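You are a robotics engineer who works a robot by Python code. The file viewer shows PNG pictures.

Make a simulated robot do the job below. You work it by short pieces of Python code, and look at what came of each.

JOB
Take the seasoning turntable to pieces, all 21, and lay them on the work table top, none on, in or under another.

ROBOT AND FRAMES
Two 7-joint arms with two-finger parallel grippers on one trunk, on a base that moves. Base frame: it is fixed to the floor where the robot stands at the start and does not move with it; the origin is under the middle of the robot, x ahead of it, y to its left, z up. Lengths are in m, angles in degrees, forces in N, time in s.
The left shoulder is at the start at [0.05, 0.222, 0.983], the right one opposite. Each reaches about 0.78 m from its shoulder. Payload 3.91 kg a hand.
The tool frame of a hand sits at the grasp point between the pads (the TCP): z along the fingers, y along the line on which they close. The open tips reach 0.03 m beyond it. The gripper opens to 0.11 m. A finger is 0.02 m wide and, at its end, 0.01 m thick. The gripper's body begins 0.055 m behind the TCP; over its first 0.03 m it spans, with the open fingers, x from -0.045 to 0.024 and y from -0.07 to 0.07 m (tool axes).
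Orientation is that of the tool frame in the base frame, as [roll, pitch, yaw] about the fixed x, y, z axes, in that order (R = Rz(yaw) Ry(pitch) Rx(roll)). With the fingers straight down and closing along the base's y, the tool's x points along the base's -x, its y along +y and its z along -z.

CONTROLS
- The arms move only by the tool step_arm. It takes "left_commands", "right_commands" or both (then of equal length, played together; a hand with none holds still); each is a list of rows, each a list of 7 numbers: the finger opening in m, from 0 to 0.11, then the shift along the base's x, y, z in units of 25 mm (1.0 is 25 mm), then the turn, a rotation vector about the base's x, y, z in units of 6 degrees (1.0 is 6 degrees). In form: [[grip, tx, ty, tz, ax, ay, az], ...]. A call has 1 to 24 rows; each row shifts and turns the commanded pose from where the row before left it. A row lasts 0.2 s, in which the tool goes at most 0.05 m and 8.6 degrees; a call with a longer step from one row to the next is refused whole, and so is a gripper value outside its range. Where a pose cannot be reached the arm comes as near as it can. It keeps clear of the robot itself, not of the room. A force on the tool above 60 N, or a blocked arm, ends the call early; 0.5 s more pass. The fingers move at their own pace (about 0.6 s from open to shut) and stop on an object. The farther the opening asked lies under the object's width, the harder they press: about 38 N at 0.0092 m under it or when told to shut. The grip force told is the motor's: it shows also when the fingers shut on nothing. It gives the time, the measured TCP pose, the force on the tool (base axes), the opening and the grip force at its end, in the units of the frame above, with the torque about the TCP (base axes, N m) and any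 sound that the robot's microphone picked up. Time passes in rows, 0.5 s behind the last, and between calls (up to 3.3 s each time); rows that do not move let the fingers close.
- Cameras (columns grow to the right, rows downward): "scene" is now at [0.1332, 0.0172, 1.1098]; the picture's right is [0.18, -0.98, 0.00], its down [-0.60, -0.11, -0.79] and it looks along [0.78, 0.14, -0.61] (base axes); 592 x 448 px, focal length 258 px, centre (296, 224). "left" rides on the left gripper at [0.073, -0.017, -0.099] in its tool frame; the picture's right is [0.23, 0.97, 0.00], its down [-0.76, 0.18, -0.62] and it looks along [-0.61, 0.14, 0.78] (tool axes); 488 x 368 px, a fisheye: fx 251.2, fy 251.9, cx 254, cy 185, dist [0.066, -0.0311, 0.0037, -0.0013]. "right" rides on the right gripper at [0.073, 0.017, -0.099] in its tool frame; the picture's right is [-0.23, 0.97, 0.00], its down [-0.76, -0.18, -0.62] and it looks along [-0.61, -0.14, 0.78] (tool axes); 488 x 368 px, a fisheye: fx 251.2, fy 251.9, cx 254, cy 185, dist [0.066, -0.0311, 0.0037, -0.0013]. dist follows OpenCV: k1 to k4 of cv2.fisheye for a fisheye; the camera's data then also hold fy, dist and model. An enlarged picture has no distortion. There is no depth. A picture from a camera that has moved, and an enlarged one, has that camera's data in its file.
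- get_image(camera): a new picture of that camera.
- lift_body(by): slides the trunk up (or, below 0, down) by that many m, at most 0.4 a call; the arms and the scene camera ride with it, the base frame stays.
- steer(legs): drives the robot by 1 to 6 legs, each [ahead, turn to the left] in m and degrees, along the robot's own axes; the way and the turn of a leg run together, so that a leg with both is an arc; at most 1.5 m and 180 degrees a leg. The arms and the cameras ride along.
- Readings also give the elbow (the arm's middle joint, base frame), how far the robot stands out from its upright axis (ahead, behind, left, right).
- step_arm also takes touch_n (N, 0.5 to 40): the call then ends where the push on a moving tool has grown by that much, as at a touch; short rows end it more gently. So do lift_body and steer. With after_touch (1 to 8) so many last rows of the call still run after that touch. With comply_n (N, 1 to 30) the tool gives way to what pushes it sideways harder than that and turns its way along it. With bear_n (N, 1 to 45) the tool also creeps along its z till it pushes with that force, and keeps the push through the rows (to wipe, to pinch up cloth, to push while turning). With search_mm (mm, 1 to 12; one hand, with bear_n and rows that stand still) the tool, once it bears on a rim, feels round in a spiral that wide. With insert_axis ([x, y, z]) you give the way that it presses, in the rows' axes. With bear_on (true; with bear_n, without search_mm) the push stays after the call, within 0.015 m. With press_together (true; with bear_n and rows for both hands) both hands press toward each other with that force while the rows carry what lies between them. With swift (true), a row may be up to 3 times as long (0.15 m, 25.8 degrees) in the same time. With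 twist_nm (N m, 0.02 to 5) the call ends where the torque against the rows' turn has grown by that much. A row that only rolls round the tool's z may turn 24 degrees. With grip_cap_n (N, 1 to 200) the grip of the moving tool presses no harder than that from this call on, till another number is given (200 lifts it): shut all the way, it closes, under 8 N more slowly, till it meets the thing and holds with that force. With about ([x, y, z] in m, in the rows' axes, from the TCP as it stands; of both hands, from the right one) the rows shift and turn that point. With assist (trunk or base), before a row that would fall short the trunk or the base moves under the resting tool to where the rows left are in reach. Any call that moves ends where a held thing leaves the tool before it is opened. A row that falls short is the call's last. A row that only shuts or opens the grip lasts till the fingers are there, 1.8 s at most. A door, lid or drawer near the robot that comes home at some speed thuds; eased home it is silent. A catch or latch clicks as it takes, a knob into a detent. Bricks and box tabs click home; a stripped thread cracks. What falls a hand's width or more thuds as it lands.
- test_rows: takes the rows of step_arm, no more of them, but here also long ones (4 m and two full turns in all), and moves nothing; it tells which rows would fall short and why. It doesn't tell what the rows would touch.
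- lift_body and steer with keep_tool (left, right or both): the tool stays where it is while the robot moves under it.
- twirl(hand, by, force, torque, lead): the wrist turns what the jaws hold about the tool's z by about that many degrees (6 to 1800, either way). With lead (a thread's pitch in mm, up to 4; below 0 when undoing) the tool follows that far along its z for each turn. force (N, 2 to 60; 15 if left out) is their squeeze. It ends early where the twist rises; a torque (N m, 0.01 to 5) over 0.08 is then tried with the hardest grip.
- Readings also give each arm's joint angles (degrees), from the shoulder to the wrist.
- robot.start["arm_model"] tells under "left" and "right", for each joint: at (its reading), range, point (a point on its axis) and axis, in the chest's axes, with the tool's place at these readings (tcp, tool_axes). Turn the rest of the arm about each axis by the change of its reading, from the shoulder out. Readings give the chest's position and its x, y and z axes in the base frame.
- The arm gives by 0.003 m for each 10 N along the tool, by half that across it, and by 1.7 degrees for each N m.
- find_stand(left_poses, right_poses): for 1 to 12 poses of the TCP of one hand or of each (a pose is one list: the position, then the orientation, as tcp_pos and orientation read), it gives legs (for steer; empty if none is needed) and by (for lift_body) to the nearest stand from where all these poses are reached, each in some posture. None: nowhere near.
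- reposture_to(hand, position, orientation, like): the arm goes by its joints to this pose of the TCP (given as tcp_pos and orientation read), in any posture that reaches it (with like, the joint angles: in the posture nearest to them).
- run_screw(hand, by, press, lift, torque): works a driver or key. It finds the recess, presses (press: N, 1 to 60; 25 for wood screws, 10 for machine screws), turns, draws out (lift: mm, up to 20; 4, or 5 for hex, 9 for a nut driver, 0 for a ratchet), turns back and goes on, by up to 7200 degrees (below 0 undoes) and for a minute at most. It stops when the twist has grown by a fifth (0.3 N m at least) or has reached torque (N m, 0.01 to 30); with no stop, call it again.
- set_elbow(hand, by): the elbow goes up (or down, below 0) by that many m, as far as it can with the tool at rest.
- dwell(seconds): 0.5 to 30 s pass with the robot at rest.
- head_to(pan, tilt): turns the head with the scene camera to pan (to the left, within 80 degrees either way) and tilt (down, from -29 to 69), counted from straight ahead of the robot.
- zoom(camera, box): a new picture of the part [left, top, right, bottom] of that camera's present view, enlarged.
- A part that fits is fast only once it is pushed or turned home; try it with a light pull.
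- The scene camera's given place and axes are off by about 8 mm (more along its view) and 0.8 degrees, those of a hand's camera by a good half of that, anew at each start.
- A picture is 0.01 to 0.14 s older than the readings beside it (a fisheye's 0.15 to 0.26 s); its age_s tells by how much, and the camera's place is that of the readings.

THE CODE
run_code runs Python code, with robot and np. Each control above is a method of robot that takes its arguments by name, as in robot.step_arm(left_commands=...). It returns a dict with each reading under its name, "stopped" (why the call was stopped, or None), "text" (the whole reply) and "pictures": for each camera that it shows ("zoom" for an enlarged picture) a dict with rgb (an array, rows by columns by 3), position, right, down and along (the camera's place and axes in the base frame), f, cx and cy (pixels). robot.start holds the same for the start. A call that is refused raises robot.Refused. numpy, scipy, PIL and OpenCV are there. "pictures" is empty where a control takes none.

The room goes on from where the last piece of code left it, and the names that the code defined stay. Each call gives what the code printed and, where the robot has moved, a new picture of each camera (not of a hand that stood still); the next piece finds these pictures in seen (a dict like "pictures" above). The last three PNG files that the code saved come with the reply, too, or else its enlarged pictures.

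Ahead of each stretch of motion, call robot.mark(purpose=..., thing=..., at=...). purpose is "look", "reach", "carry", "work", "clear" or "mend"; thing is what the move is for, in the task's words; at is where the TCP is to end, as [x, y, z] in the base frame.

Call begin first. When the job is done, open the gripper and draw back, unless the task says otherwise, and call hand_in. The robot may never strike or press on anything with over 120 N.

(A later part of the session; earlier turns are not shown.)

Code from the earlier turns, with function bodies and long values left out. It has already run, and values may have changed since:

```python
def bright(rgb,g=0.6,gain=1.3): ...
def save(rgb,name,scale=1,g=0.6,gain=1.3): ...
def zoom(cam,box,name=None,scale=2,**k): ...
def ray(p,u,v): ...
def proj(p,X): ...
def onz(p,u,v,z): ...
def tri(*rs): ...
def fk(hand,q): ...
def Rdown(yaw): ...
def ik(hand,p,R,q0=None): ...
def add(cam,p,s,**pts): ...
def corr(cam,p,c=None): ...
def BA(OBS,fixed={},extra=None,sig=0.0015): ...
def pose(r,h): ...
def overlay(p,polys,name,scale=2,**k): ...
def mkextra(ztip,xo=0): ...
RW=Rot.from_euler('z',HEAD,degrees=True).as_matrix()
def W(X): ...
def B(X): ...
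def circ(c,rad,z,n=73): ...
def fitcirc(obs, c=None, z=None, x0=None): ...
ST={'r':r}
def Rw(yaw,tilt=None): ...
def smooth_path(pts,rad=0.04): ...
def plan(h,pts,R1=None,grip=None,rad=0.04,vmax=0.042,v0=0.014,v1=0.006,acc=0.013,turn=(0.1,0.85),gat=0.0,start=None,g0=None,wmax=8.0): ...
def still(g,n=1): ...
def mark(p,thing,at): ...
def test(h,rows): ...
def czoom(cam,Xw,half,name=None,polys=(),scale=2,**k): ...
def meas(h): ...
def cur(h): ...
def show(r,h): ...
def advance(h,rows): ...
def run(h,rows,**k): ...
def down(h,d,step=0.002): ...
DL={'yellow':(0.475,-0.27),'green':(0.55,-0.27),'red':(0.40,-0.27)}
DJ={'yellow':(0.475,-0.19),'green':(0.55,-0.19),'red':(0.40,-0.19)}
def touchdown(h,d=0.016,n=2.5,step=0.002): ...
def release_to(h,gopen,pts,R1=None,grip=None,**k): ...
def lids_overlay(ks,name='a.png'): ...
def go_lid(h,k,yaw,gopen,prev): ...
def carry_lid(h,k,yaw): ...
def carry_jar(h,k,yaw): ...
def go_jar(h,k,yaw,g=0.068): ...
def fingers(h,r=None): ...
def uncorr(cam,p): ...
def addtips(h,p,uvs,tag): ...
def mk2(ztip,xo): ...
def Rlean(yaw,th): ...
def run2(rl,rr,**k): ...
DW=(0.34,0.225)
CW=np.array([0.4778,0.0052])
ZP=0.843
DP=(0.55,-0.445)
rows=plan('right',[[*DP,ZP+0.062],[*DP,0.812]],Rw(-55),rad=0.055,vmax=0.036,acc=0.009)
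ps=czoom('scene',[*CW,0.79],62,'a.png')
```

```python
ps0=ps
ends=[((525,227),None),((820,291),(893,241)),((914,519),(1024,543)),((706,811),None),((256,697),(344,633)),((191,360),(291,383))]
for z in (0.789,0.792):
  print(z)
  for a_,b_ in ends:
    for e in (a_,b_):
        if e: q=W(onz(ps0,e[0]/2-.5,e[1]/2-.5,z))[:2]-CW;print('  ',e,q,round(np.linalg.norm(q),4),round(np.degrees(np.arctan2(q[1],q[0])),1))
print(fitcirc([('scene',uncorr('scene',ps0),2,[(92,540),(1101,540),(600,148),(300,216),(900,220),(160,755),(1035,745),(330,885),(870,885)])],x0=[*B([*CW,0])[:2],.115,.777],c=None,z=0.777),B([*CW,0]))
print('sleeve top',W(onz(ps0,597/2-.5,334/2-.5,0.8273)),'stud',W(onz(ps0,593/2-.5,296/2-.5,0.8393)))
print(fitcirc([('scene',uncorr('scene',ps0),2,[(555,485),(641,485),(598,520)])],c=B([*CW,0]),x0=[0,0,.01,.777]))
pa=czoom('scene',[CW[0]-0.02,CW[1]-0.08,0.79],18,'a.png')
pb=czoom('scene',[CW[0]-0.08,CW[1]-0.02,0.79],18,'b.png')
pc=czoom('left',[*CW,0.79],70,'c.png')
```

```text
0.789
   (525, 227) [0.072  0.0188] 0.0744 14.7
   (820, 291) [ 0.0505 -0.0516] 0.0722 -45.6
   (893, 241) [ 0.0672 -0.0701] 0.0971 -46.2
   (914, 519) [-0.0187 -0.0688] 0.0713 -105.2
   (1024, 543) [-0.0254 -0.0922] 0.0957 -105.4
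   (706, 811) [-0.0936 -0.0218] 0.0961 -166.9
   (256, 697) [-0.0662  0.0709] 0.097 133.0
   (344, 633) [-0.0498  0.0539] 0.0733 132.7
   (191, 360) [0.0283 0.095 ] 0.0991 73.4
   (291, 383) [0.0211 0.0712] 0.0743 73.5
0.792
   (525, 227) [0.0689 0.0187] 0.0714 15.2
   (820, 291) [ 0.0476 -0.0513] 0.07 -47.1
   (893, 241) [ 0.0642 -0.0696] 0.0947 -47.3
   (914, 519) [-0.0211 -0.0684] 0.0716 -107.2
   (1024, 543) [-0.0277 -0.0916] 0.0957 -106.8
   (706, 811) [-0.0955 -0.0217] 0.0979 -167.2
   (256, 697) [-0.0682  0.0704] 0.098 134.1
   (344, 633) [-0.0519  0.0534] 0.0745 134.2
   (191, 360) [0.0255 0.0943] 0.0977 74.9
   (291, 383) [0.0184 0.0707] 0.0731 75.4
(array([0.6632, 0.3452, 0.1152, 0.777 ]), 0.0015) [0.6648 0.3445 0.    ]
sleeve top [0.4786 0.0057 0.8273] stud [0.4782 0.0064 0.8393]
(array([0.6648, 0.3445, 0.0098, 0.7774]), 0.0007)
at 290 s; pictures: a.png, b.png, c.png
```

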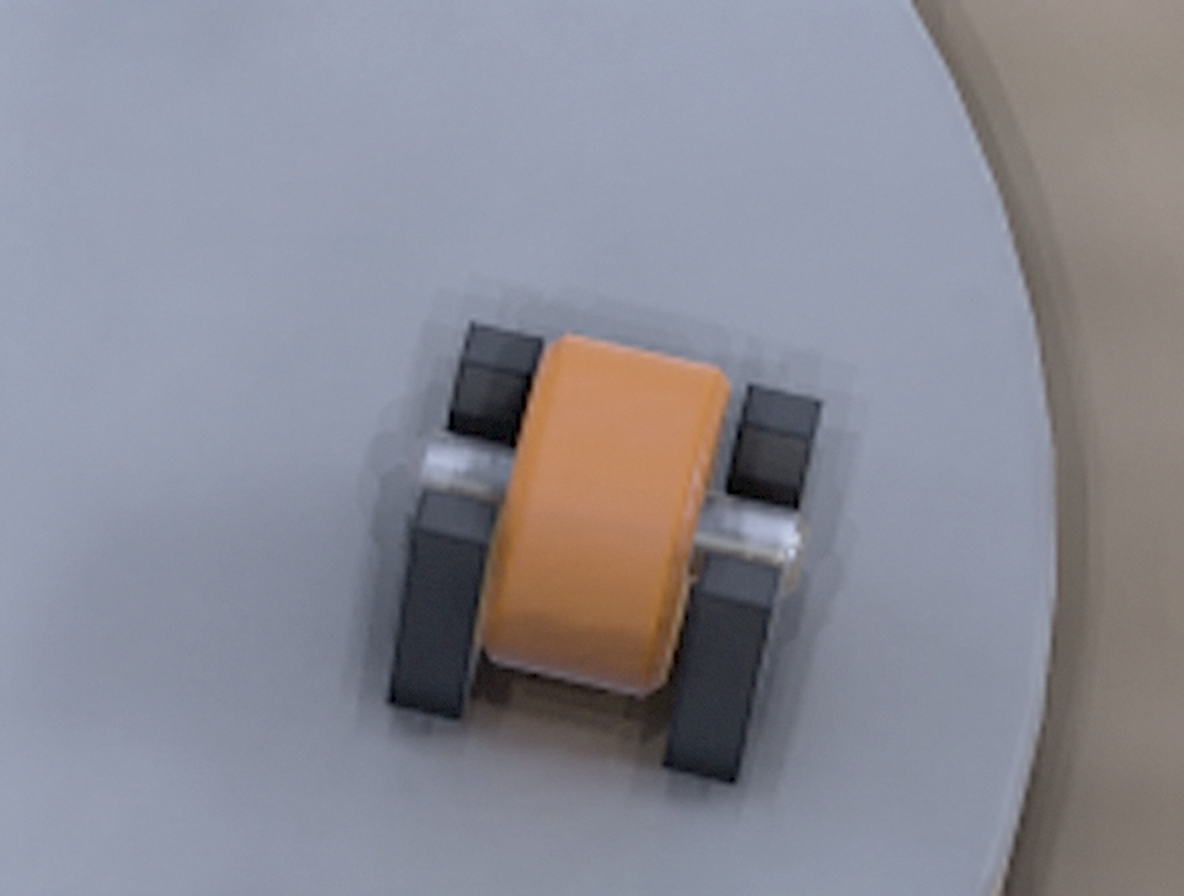

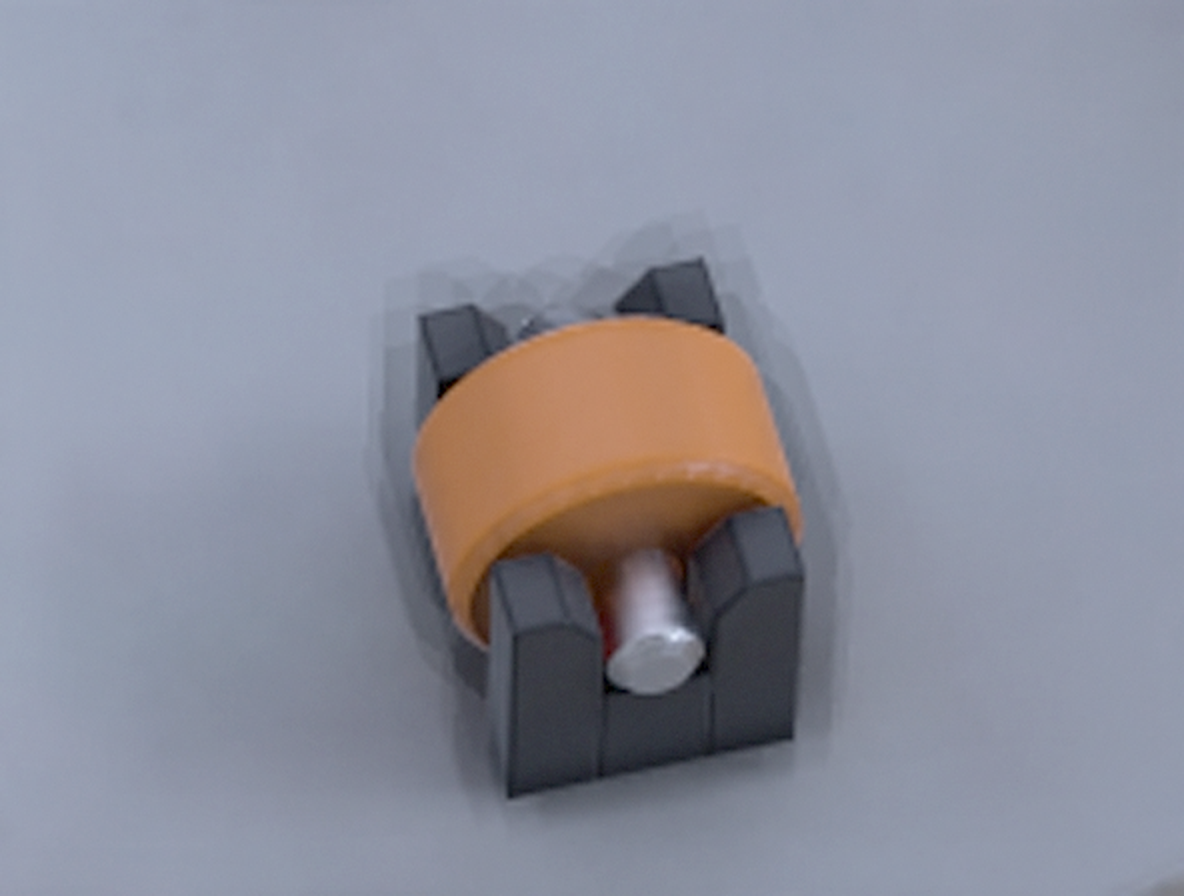

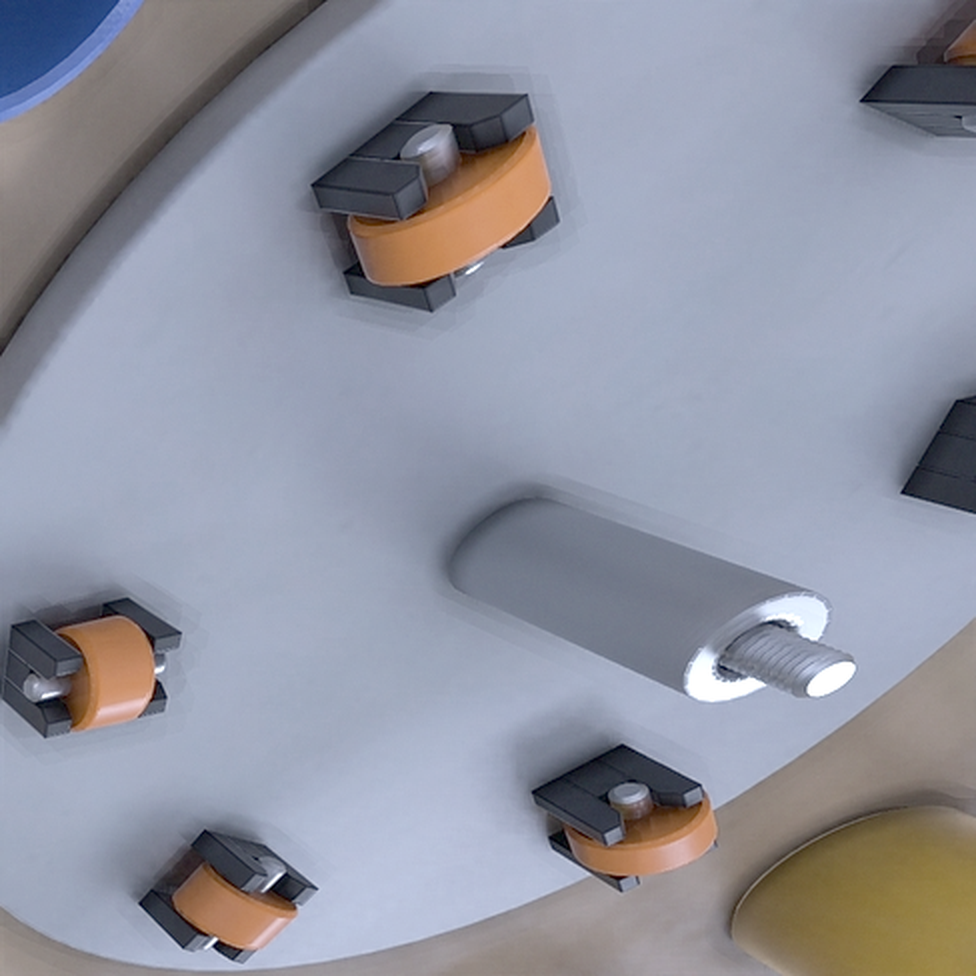

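```python
CW=np.array([0.4782,0.0060]);ZR=0.8135
RA={k:13.7+60*k for k in range(6)}
def rpos(k): return CW+0.085*np.array([np.cos(np.radians(RA[k])),np.sin(np.radians(RA[k]))])
def wheel(k):
    c=rpos(k);a=np.radians(RA[k]);er=np.array([np.cos(a),np.sin(a),0]);et=np.array([-np.sin(a),np.cos(a),0]);t=np.linspace(0,2*np.pi,40)[:,None]
    return [np.r_[c,0.7903]+s_*0.006*er+0.011*(np.cos(t)*et+np.sin(t)*np.array([0,0,1])) for s_ in(1,-1)]
r=run('right',[[0,0,0,-0.0012/0.025,0,0,0]])
c=rpos(5)
mark('clear','turntable plate',[*DP,0.85])
rows=release_to('right',0.054,[[*DP,0.885],[*c,0.885],[*c,ZR]],Rw(RA[5]-360),grip=0.038,rad=[0.05,0.04],gat=0.3)
mark('reach','roller',[*c,ZR])
r=run('right',rows+still(0.038,1))
pr=czoom('right',[*c,0.79],55,'a.png',wheel(5)+fingers('right'))
ps=czoom('scene',[*CW,0.79],62,'b.png',sum([wheel(k) for k in range(6)],[]))
```

```text
right t 290.3 W [ 0.5491 -0.4457  0.803 ] err [-0.9 -0.7  1.2] yaw -55.2 zax [-0.001 -0.005] w 0.0391 gf 38.1 F [-1.  -0.1  0.4] M [0.02, 0.03, 0.01] []
right t 294.5 W [ 0.5352 -0.0562  0.8128] err [-1.7 -0.7 -0.7] yaw -46.4 zax [ 0.004 -0.001] w 0.0382 gf 0.0 F [ 0.7 -0.5  0.1] M [0.01, 0.0, -0.02] []
at 294 s; pictures: scene, right, a.png, b.png
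```

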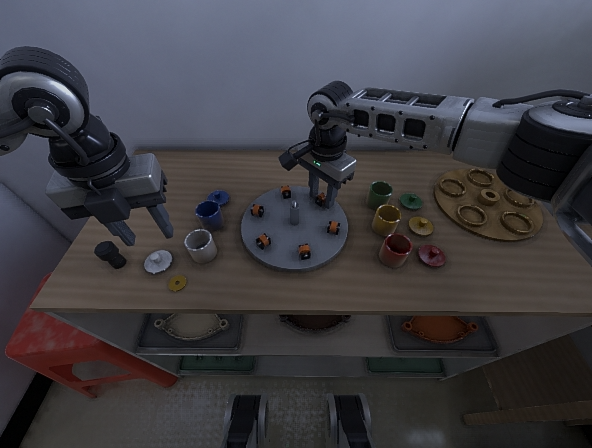

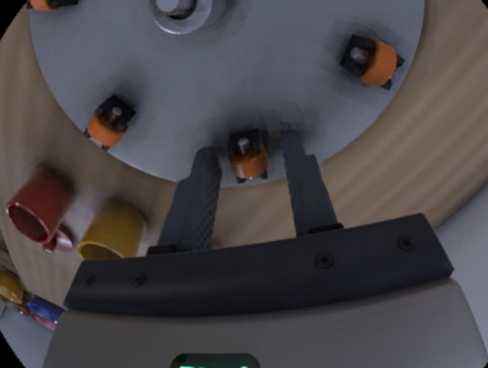

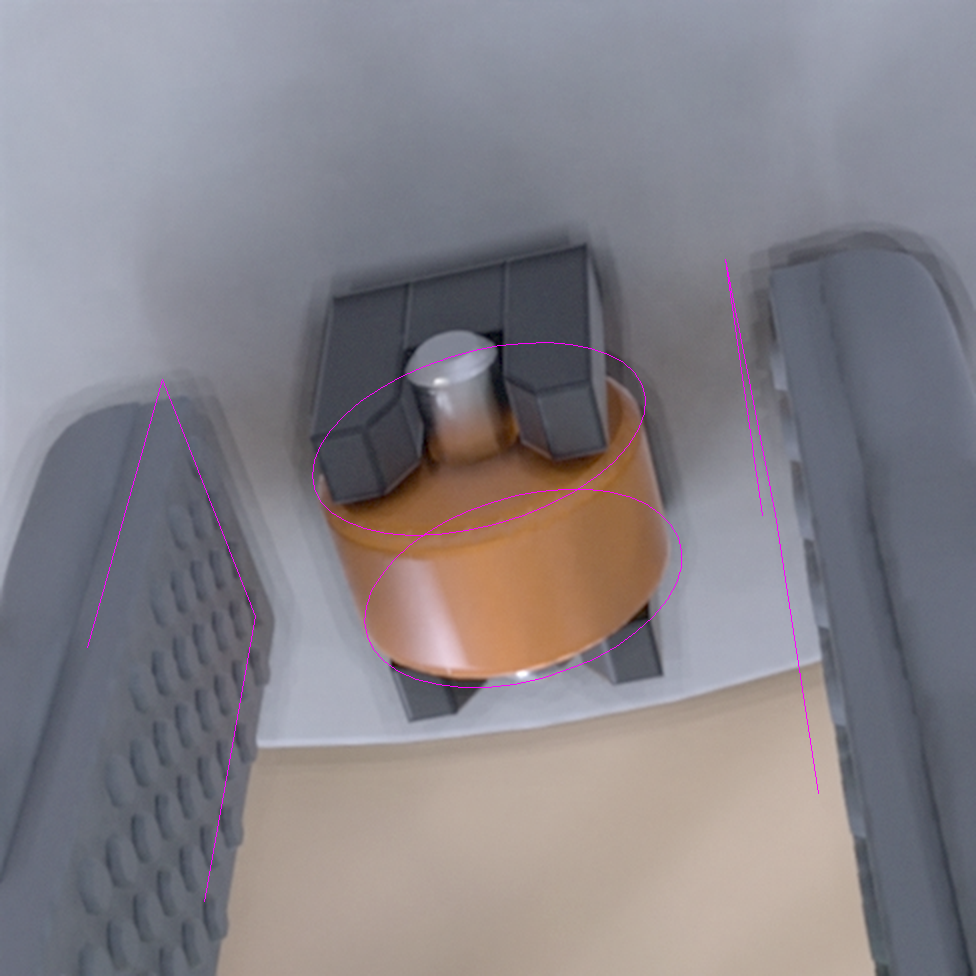

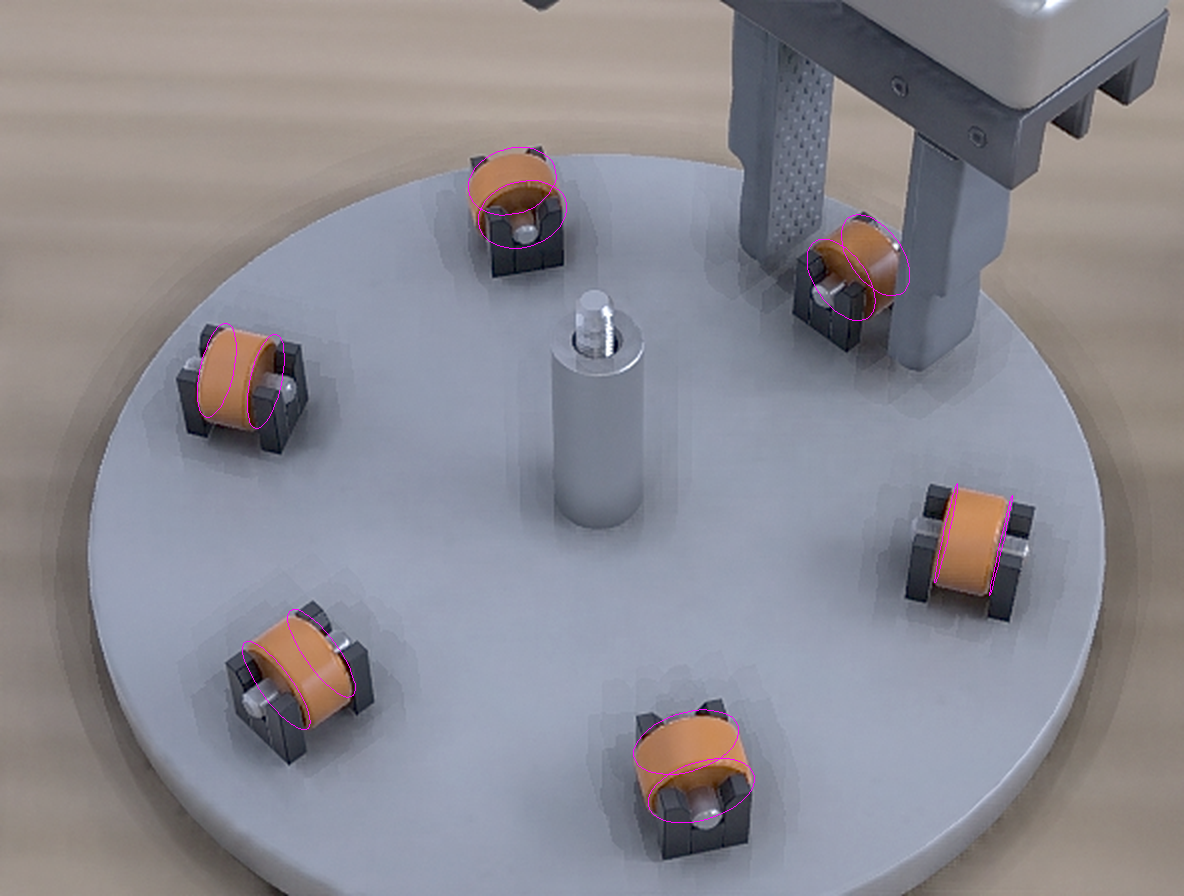

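```python
DR={5:(0.385,-0.465),4:(0.385,-0.405),3:(0.385,-0.345),0:(0.56,0.275),2:(0.46,0.28),1:(0.51,0.335)}
def carry_roller(h,k,yaw,zc=0.865):
    c=rpos(k);d=DR[k];mark('carry','roller',[*d,ZR-0.02])
    r=run(h,still(0,1),grip_cap_n=13);assert 0.0185<r[h+'_gripper_width']<0.0235
    rows=plan(h,[[*c,zc],[*d,zc],[*d,ZR-0.02+0.006]],Rw(yaw),rad=[0.03,0.035],v0=0.005,turn=(0.12,0.85))
    r=run(h,rows);assert 0.0185<r[h+'_gripper_width']<0.0235 and not r['stopped']
    r=touchdown(h,n=2.0);assert r['stopped']
carry_roller('right',5,-15)
pr=czoom('right',[*DR[5],0.77],55,'a.png')
```

```text
right t 296.3 W [ 0.5348 -0.0561  0.8127] err [-2.2 -0.6 -0.8] yaw -46.4 zax [ 0.004 -0.001] w 0.0211 gf 11.0 F [-0.5  0.1 -0.8] M [0.0, 0.01, 0.01] []
right t 300.1 W [ 0.3834 -0.4655  0.7991] err [-1.6 -0.5 -0.4] yaw -15.2 zax [ 0.002 -0.004] w 0.021 gf 11.5 F [ 0.9 -0.3 -1.3] M [0.01, -0.01, 0.02] []
right t 301.4 W [ 0.3844 -0.4657  0.794 ] err [0. 0. 0.] yaw -15.2 zax [ 0.002 -0.004] w 0.021 gf 11.8 F [-0.1  0.5  0.2] M [0.0, 0.03, -0.02] ["stopped in row 4 (right hand): the force on the tool changed by as much as was asked; the commanded pose now lies on the row's line, as far along as the tool got"]
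at 301 s; pictures: scene, right, a.png
```

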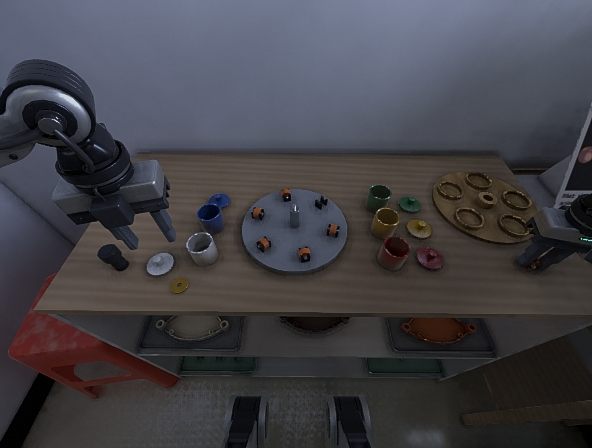

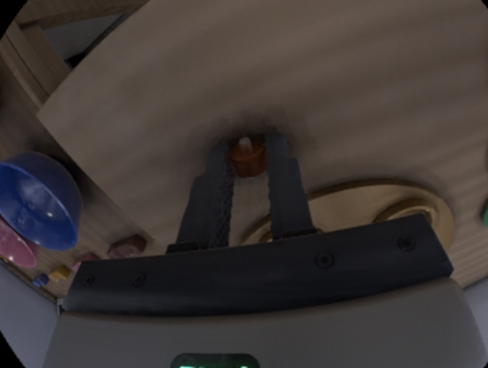

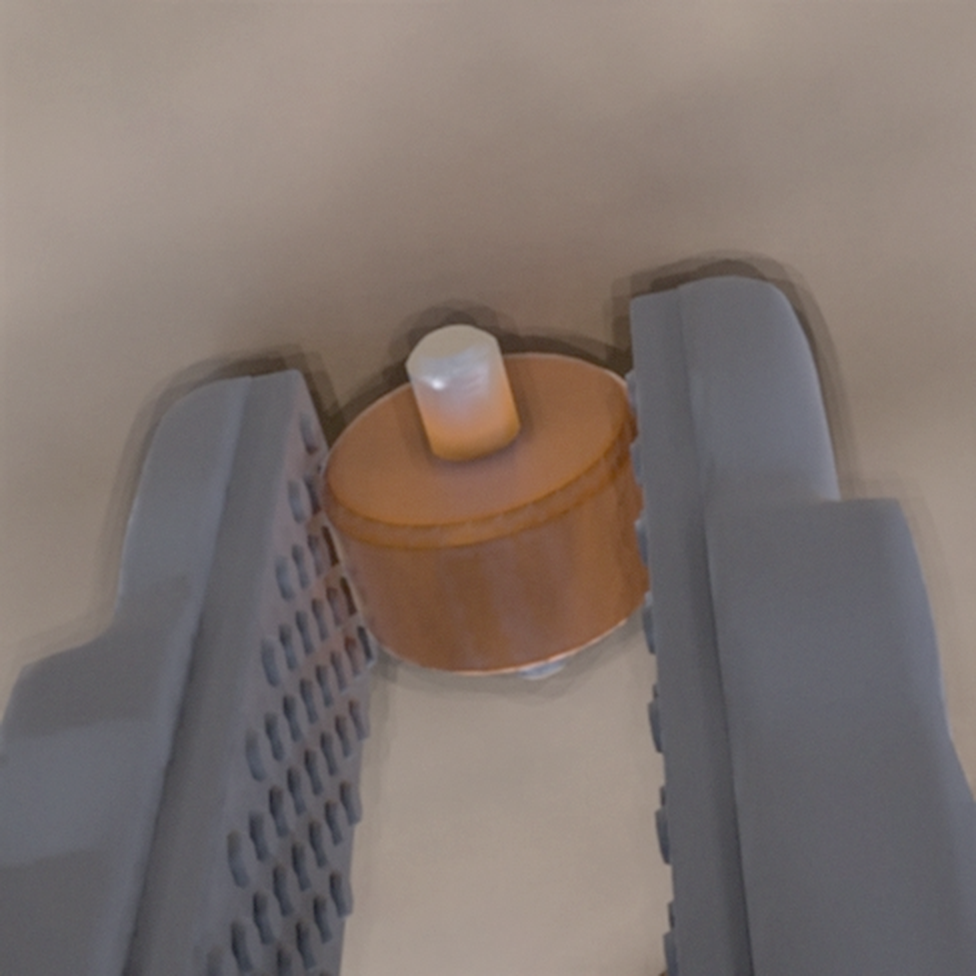

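```python
mark('clear','roller',[*DR[5],0.84])
r=run('right',still(0.033,1))
pr=czoom('right',[*DR[5],0.77],55,'a.png')
```

```text
right t 301.9 W [ 0.3844 -0.4658  0.794 ] err [-0.6 -0.8  0. ] yaw -15.2 zax [ 0.002 -0.004] w 0.0329 gf 0.0 F [ 0.2 -0.5  0.3] M [-0.01, -0.01, 0.01] []
at 302 s; pictures: scene, right, a.png
```

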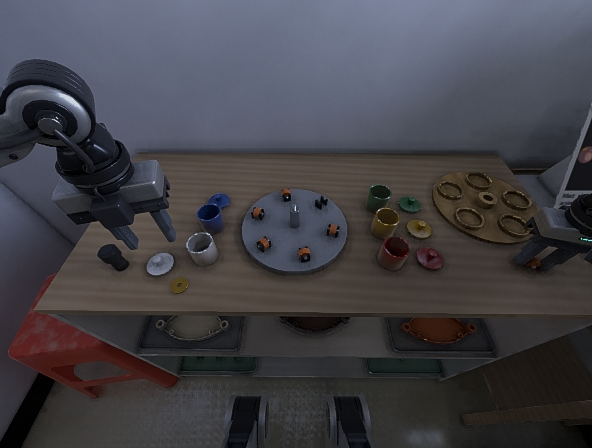

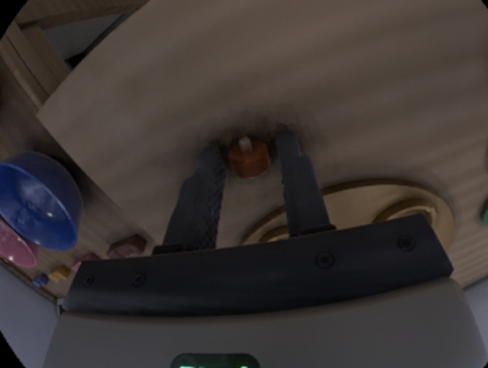

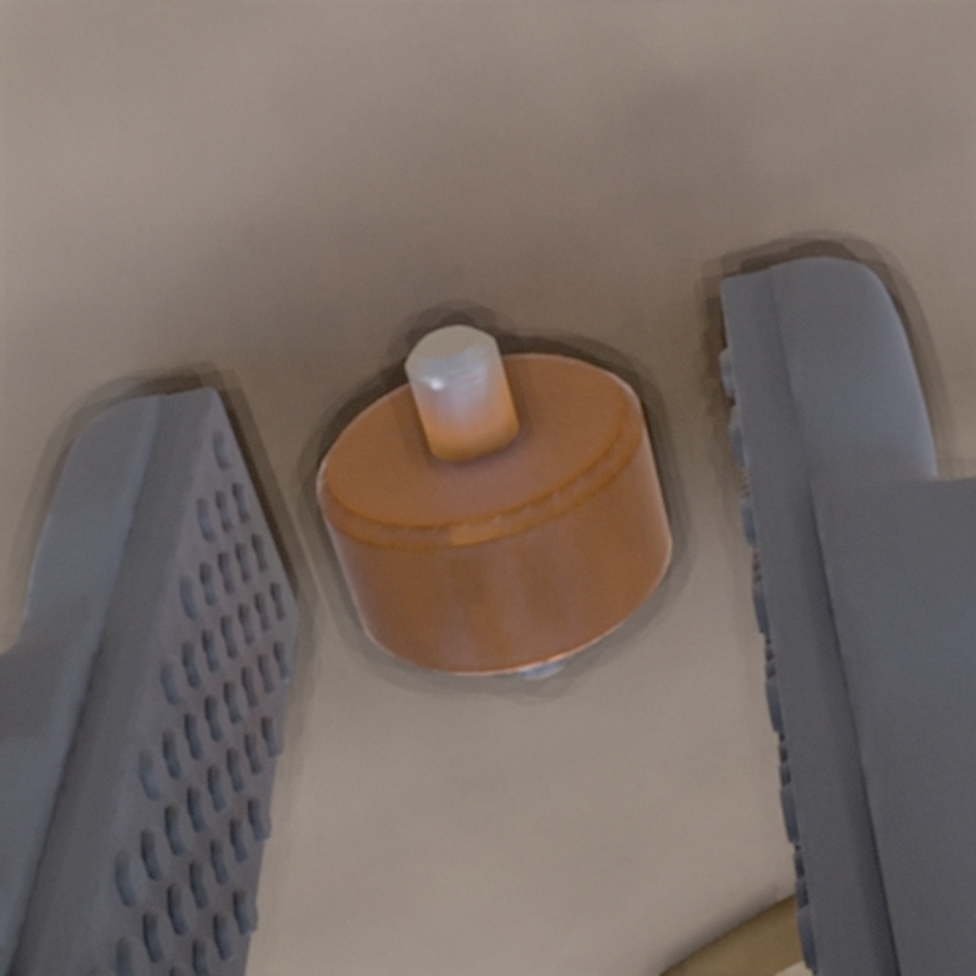

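```python
DR[3],DR[4]=(0.385,-0.405),(0.385,-0.345)
def go_roller(h,k,yaw,release=True,zc=0.87):
    P,_=cur(h);c=rpos(k)
    if release: mark('clear','roller',[*P[:2],0.84])
    rows=(still(0.034,1) if release else [])+plan(h,[[*P[:2],zc],[*c,zc],[*c,ZR]],Rw(yaw),grip=0.038,g0=0.034 if release else None,rad=[0.04,0.035],gat=0.3,turn=(0.13,0.85),v0=0.01)
    mark('reach','roller',[*c,ZR]);r=run(h,rows);assert abs(r[h+'_contact_force'][2])<3 and not r['stopped']
go_roller('right',3,13.7,release=False)
carry_roller('right',3,-10)
go_roller('right',4,-106.3)
carry_roller('right',4,-165)
ps=czoom('scene',[0.385,-0.40,0.77],70,'a.png')
```

```text
right t 305.9 W [ 0.3938 -0.0151  0.8141] err [-1.8 -0.9  0.6] yaw 13.7 zax [ 0.006 -0.002] w 0.0382 gf 0.0 F [-0.6 -0.5 -0.2] M [-0.04, -0.03, -0.01] []
right t 307.9 W [ 0.3941 -0.0147  0.8142] err [-1.6 -0.6  0.7] yaw 13.5 zax [0.006 0.005] w 0.0211 gf 10.8 F [0.  2.2 0.5] M [0.1, 0.04, 0.04] []
right t 311.4 W [ 0.3831 -0.4067  0.8007] err [-1.9 -1.7  1.2] yaw -10.2 zax [ 0.003 -0.006] w 0.0211 gf 11.1 F [-0.5  0.   0. ] M [-0.01, -0.01, 0.02] []
right t 312.7 W [ 0.3839 -0.4069  0.7959] err [0. 0. 0.] yaw -10.2 zax [ 0.005 -0.004] w 0.0211 gf 10.9 F [ 0.5 -0.2 -0.3] M [0.0, 0.02, 0.01] ["stopped in row 4 (right hand): the force on the tool changed by as much as was asked; the commanded pose now lies on the row's line, as far along as the tool got"]
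right t 317.3 W [ 0.4521 -0.0756  0.8138] err [-2.2 -0.   0.3] yaw -106.4 zax [-0.005 -0.004] w 0.0382 gf 0.2 F [-0.4 -0.1  0. ] M [-0.01, -0.01, -0.01] []
right t 318.9 W [ 0.4519 -0.0758  0.8135] err [-2.5 -0.2  0. ] yaw -106.4 zax [-0.005 -0.004] w 0.021 gf 10.6 F [-0.2 -0.3 -0.3] M [-0.03, -0.04, -0.01] []
right t 322.2 W [ 0.384  -0.3466  0.8005] err [-1.  -1.6  1. ] yaw -165.1 zax [-0.005 -0.003] w 0.021 gf 10.6 F [-0.3 -0.7  0.1] M [0.02, 0.01, 0.03] []
right t 323.5 W [ 0.3844 -0.3459  0.7949] err [0. 0. 0.] yaw -165.1 zax [-0.005 -0.003] w 0.021 gf 10.9 F [0.4 0.4 0.9] M [-0.01, -0.01, 0.01] ["stopped in row 4 (right hand): the force on the tool changed by as much as was asked; the commanded pose now lies on the row's line, as far along as the tool got"]
at 324 s; pictures: scene, right, a.png
```

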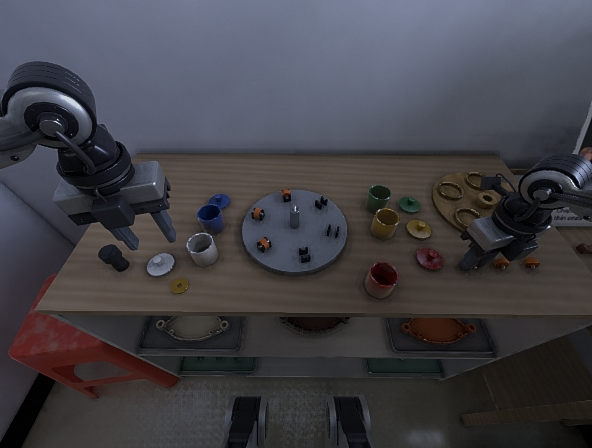

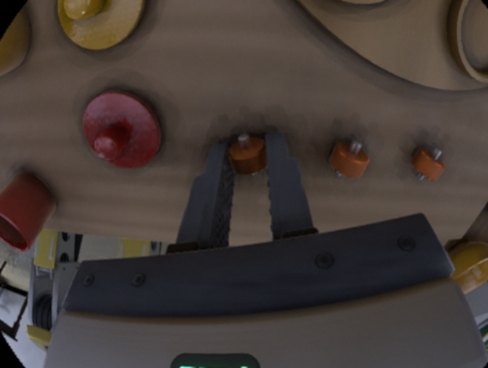

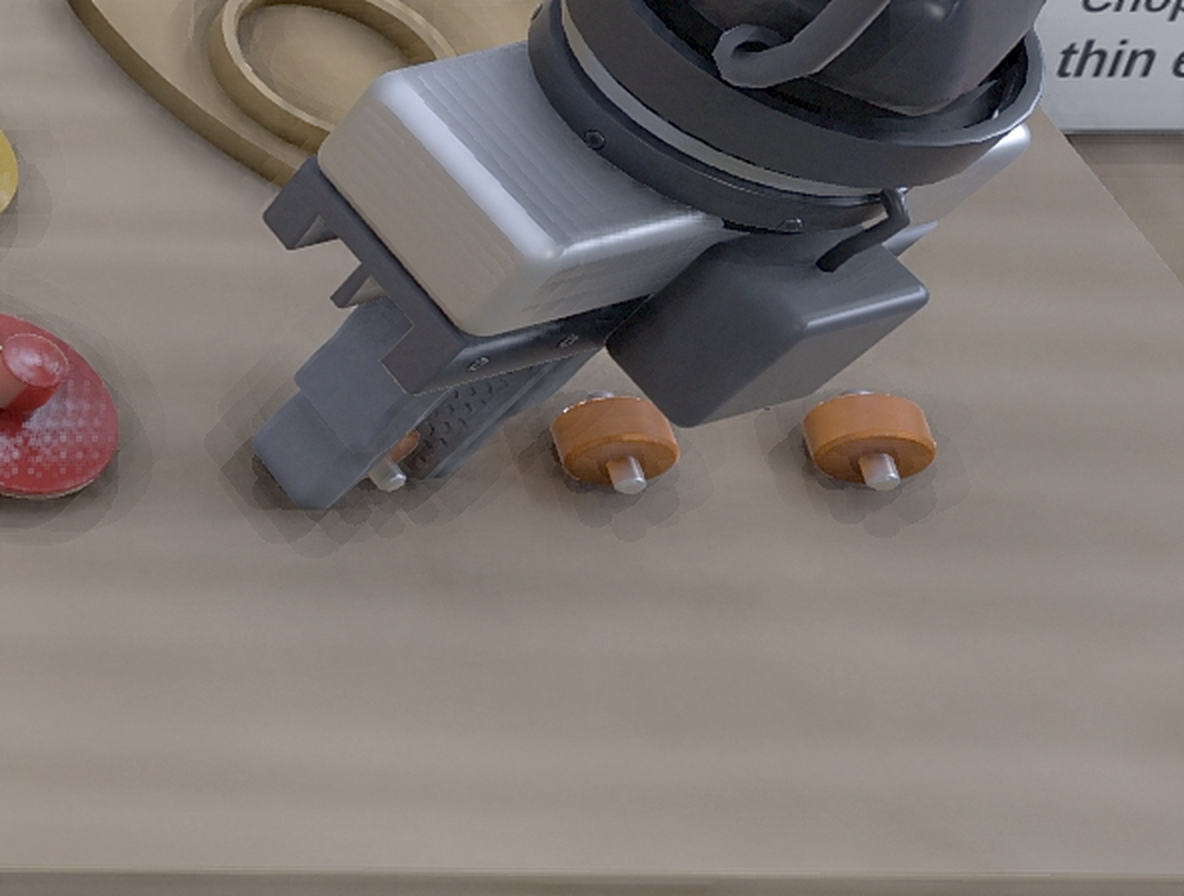

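```python
ps=czoom('scene',[0.39,-0.18,0.78],70,'a.png',[circ(DJ[k],.025,.807) for k in ('red','yellow','green')]+[circ(DL[k],.025,.769) for k in ('red','yellow')])
pr=czoom('right',[0.34,-0.16,0.78],60,'b.png')
print(ST['r']['text'])
```

```text
t: 323.5
left_tcp_pos: [0.4962, 0.5337, 0.9096]
left_orientation: [-180.0, 0.0, 28.8]
left_contact_force: [0.1, -0.2, -0.3]
left_ft_torque: [0.01, 0.03, 0.01]
left_gripper_width: 0.046
left_grasp_force: 0.1
left_joint angles: [75.6, 60.8, -74.1, 124.1, -94.0, 96.6, 77.0]
left_elbow: [0.2952, 0.7333, 1.0683]
right_tcp_pos: [0.6578, -0.0187, 0.7949]
right_orientation: [179.9, 0.3, 28.7]
right_contact_force: [0.3, 0.5, 0.9]
right_ft_torque: [-0.01, -0.01, 0.01]
right_gripper_width: 0.021
right_grasp_force: 10.9
right_joint angles: [63.2, 72.1, -81.6, 108.4, -103.4, 76.7, 22.5]
right_elbow: [0.4683, -0.2249, 1.0556]
right joints allow a turn about the tool's z of: [150.0, -190.0]
trunk travel left (down, up): [-0.346, 0.136]
robot x, y, heading: [0.2019, 0.2245, 13.7]
stands out: [0.484, 0.293, 0.537, 0.563]
chest position: [0.2019, 0.2245, 1.1043]
chest axes: [[0.971, 0.2391, 0.0], [-0.2391, 0.971, 0.0], [-0.0001, 0.0, 1.0]]
head pan, tilt: [0.0, 50.0]
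stops so far: 1
stopped in row 4 (right hand): the force on the tool changed by as much as was asked; the commanded pose now lies on the row's line, as far along as the tool got
at 324 s; pictures: a.png, b.png
```

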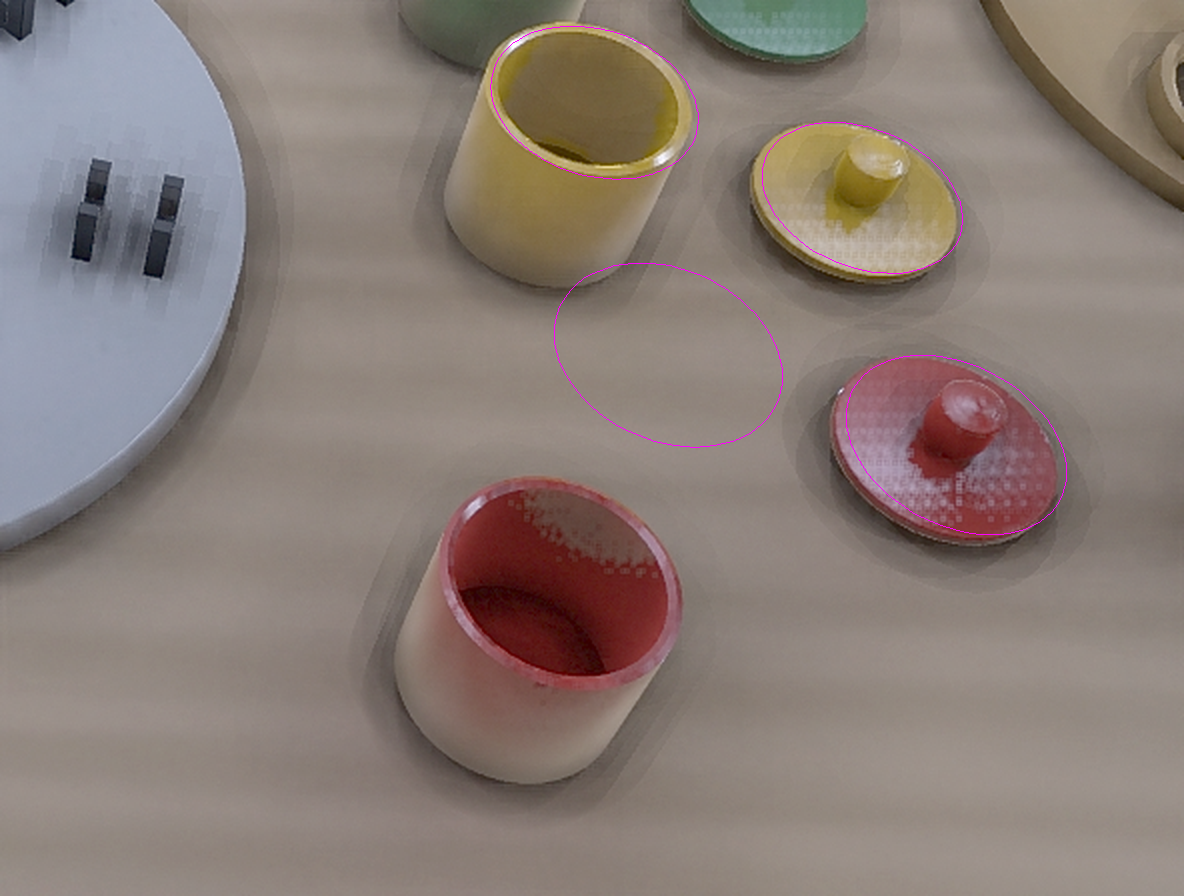

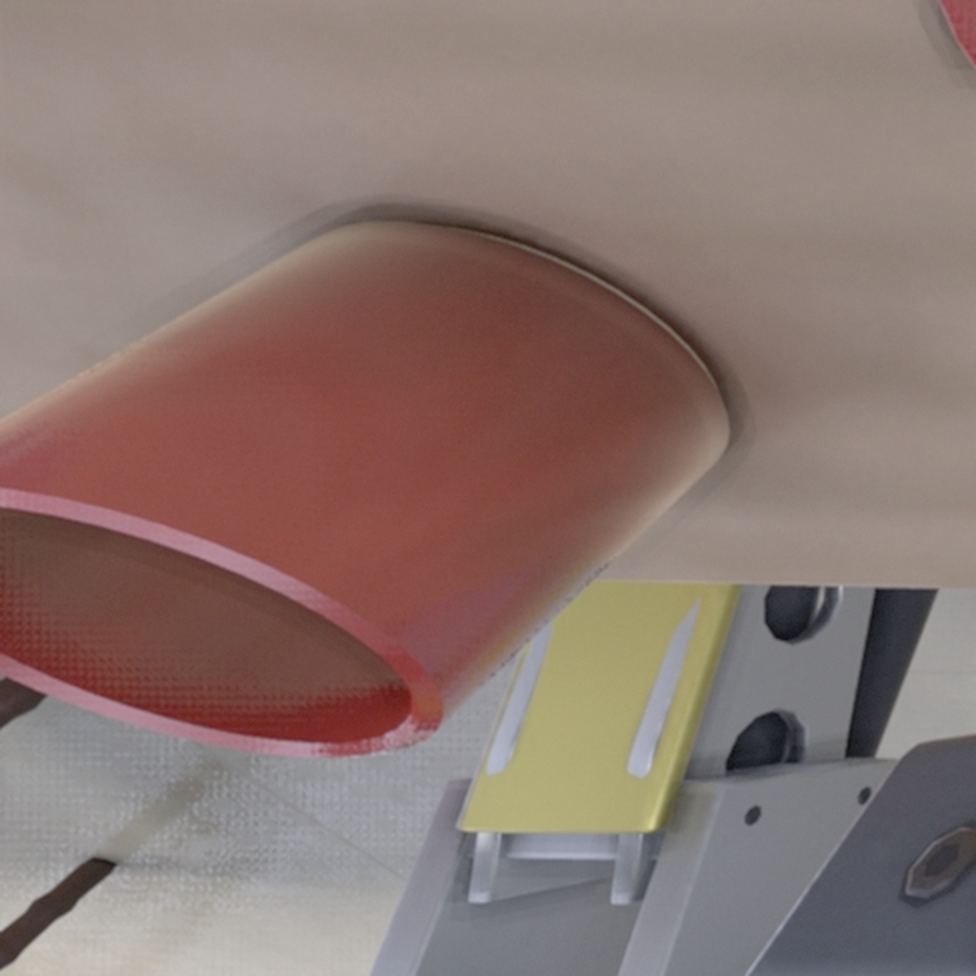

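```python
q=fitcirc([('scene',uncorr('scene',ps),2,[(441,555),(683,605),(540,477),(585,689)])],z=0.8075,x0=[*B([0.34,-0.15,0])[:2],.025,.8075]);print(W([*q[0][:2],0]),q)
def trace(P,yaw0,pts,yaw1,**k):
    rows=plan('right',pts,Rw(yaw1),start=(np.array(P),Rw(yaw0)),**k);p=np.array(P,float);y=yaw0;out=[]
    for q in rows:
        p=p+RW.T@np.array(q[1:4])*.025;y+=q[6]*6;out.append((*np.round(p,3),round(y)))
    print(np.array(out))
c=rpos(3);trace([*DR[5],0.794],-15,[[*DR[5],0.87],[*c,0.87],[*c,ZR]],13.7,rad=[0.04,0.035],turn=(0.13,0.85),v0=0.01)
c=rpos(4);trace([*DR[3],0.796],-10,[[*DR[3],0.87],[*c,0.87],[*c,ZR]],-106.3,rad=[0.04,0.035],turn=(0.13,0.85),v0=0.01)
```

```text
[ 0.3424 -0.1538  0.    ] (array([0.5712, 0.1578, 0.0247, 0.8075]), 0.0)
[[  0.385  -0.465   0.804 -15.   ]
 [  0.385  -0.465   0.826 -15.   ]
 [  0.385  -0.457   0.858 -15.   ]
 [  0.386  -0.421   0.87  -13.   ]
 [  0.387  -0.381   0.87  -10.   ]
 [  0.388  -0.341   0.87   -7.   ]
 [  0.389  -0.301   0.87   -4.   ]
 [  0.39   -0.261   0.87   -1.   ]
 [  0.391  -0.221   0.87    2.   ]
 [  0.392  -0.182   0.87    5.   ]
 [  0.393  -0.142   0.87    7.   ]
 [  0.394  -0.102   0.87   10.   ]
 [  0.394  -0.063   0.87   13.   ]
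 [  0.395  -0.031   0.867  14.   ]
 [  0.396  -0.016   0.848  14.   ]
 [  0.396  -0.014   0.829  14.   ]
 [  0.396  -0.014   0.818  14.   ]
 [  0.396  -0.014   0.814  14.   ]]
[[   0.385   -0.405    0.807  -10.   ]
 [   0.385   -0.405    0.83   -10.   ]
 [   0.387   -0.396    0.859  -13.   ]
 [   0.392   -0.374    0.87   -20.   ]
 [   0.397   -0.348    0.87   -28.   ]
 [   0.402   -0.323    0.87   -36.   ]
 [   0.407   -0.298    0.87   -44.   ]
 [   0.413   -0.273    0.87   -52.   ]
 [   0.418   -0.248    0.87   -59.   ]
 [   0.423   -0.223    0.87   -67.   ]
 [   0.429   -0.198    0.87   -75.   ]
 [   0.434   -0.173    0.87   -83.   ]
 [   0.439   -0.147    0.87   -91.   ]
 [   0.445   -0.122    0.87   -99.   ]
 [   0.45    -0.097    0.868 -106.   ]
 [   0.454   -0.078    0.851 -106.   ]
 [   0.454   -0.076    0.831 -106.   ]
 [   0.454   -0.076    0.819 -106.   ]
 [   0.454   -0.076    0.814 -106.   ]]
at 324 s; pictures: none, as the robot has not moved
```

```python
P,_=cur('right')
mark('clear','roller',[0.385,-0.345,0.93])
r=run('right',release_to('right',0.034,[[0.385,-0.345,0.93]],grip=0.08,gat=0.4,v0=0.01,vmax=0.034))
def carry_roller(h,k,yaw,zc=0.895):
    c=rpos(k);d=DR[k];mark('carry','roller',[*d,ZR-0.02])
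    r=run(h,still(0,1),grip_cap_n=13);assert 0.0185<r[h+'_gripper_width']<0.0235
    rows=plan(h,[[*c,zc],[*d,zc],[*d,ZR-0.02+0.006]],Rw(yaw),rad=[0.04,0.05],v0=0.005,turn=(0.14,0.85),vmax=0.033,wmax=7)
    r=run(h,rows);assert 0.0185<r[h+'_gripper_width']<0.0235 and not r['stopped']
    r=touchdown(h,n=2.0);assert r['stopped']
def go_roller(h,k,yaw,zc=0.895):
    P,_=cur(h);c=rpos(k);mark('clear','roller',[*P[:2],0.84])
    rows=still(0.034,1)+plan(h,[[*P[:2],zc],[*c,zc],[*c,ZR]],Rw(yaw),grip=0.038,g0=0.034,rad=[0.05,0.04],gat=0.3,turn=(0.14,0.85),v0=0.01,vmax=0.033,wmax=7)
    mark('reach','roller',[*c,ZR]);r=run(h,rows);assert abs(r[h+'_contact_force'][2])<3 and not r['stopped']
c=rpos(0);mark('reach','roller',[*c,ZR])
r=run('left',plan('left',[[*c,0.91],[*c,ZR]],Rw(193.7),grip=0.038,rad=0.05,vmax=0.033)+still(0.038,1))
pl=czoom('left',[*c,0.79],55,'a.png',wheel(0)+fingers('left'))
```

```text
right t 325.7 W [ 0.3822 -0.3456  0.9308] err [-2.8 -0.6  0.8] yaw -165.1 zax [ 0.001 -0.003] w 0.0793 gf 0.1 F [ 0.  -0.7 -0.3] M [-0.02, 0.02, 0.02] []
left t 329.1 W [0.5593 0.0263 0.8141] err [-1.5  0.2  0.6] yaw -166.0 zax [-0.001  0.005] w 0.0377 gf 0.0 F [ 0.3 -0.6  0. ] M [-0.03, -0.02, -0.02] []
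at 329 s; pictures: scene, right, left, a.png
```

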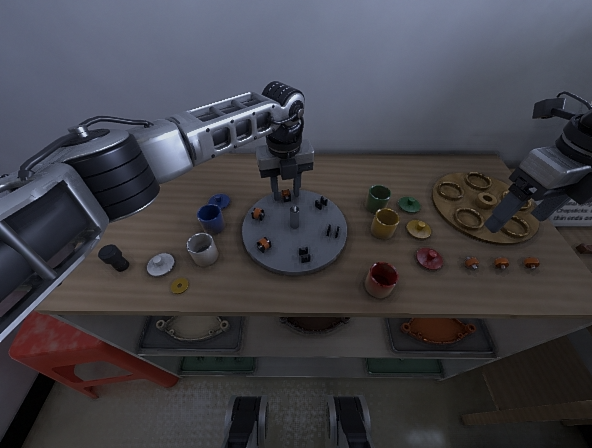

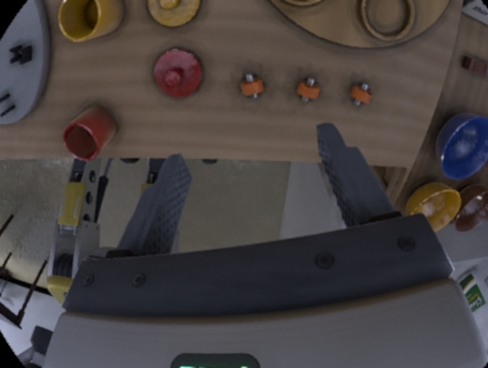

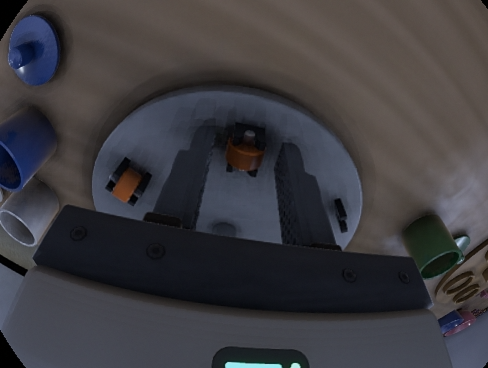

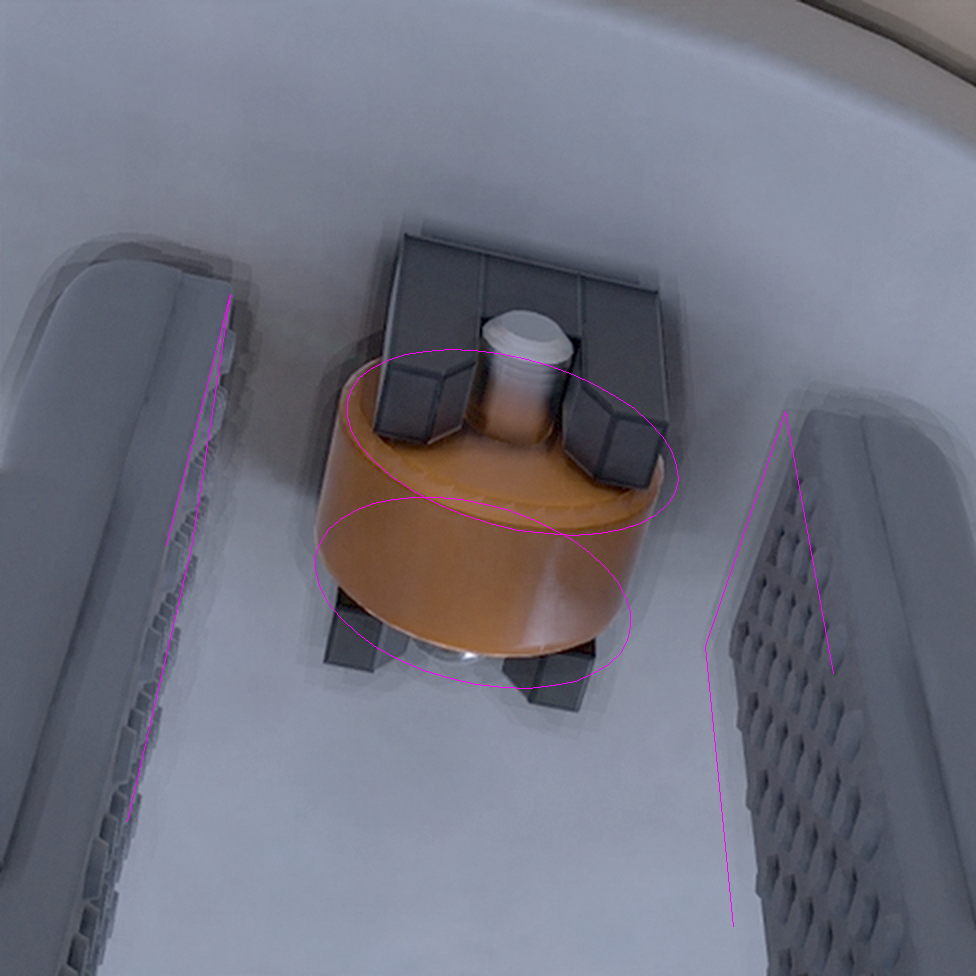

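```python
DR.update({0:(0.56,0.275),2:(0.47,0.275),1:(0.47,0.33)})
carry_roller('left',0,180)
go_roller('left',2,133.7)
carry_roller('left',2,100)
```

```text
left t 331.1 W [0.5594 0.0261 0.8144] err [-1.4 -0.   0.9] yaw -166.2 zax [-0.001  0.005] w 0.0214 gf 11.2 F [-0.6  0.4 -0.4] M [0.03, 0.0, 0.01] []
left t 334.8 W [0.5584 0.274  0.8006] err [-1.6 -1.   1.1] yaw -179.8 zax [-0.002  0.005] w 0.0214 gf 10.9 F [-0.6 -0.6  0.6] M [-0.01, 0.01, 0.0] []
left t 336.0 W [0.5594 0.274  0.7964] err [0. 0. 0.] yaw -179.8 zax [-0.002  0.005] w 0.0214 gf 10.8 F [ 0.2  0.6 -0.4] M [0.03, 0.02, 0.02] ["stopped in row 4 (left hand): the force on the tool changed by as much as was asked; the commanded pose now lies on the row's line, as far along as the tool got"]
left t 340.2 W [0.4196 0.066  0.815 ] err [ 0.1 -1.4  1.5] yaw 133.6 zax [0.    0.002] w 0.0383 gf 0.0 F [ 0.2 -0.5 -0.6] M [-0.01, 0.01, -0.02] []
left t 341.9 W [0.4195 0.0659 0.815 ] err [ 0.1 -1.5  1.5] yaw 133.6 zax [0.    0.002] w 0.0213 gf 11.3 F [-0.2 -1.   0.6] M [0.03, -0.04, 0.03] []
left t 345.2 W [0.4698 0.2756 0.8002] err [-0.2  0.6  0.7] yaw 100.0 zax [-0.     0.002] w 0.0213 gf 10.7 F [ 0.6  0.7 -0.8] M [-0.02, -0.01, 0.01] []
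left t 346.6 W [0.4691 0.2746 0.7947] err [0. 0. 0.] yaw 100.0 zax [-0.     0.002] w 0.0213 gf 10.6 F [0.1 1.1 0.3] M [0.03, -0.02, 0.03] ["stopped in row 5 (left hand): the force on the tool changed by as much as was asked; the commanded pose now lies on the row's line, as far along as the tool got"]
at 347 s; pictures: scene, left
```

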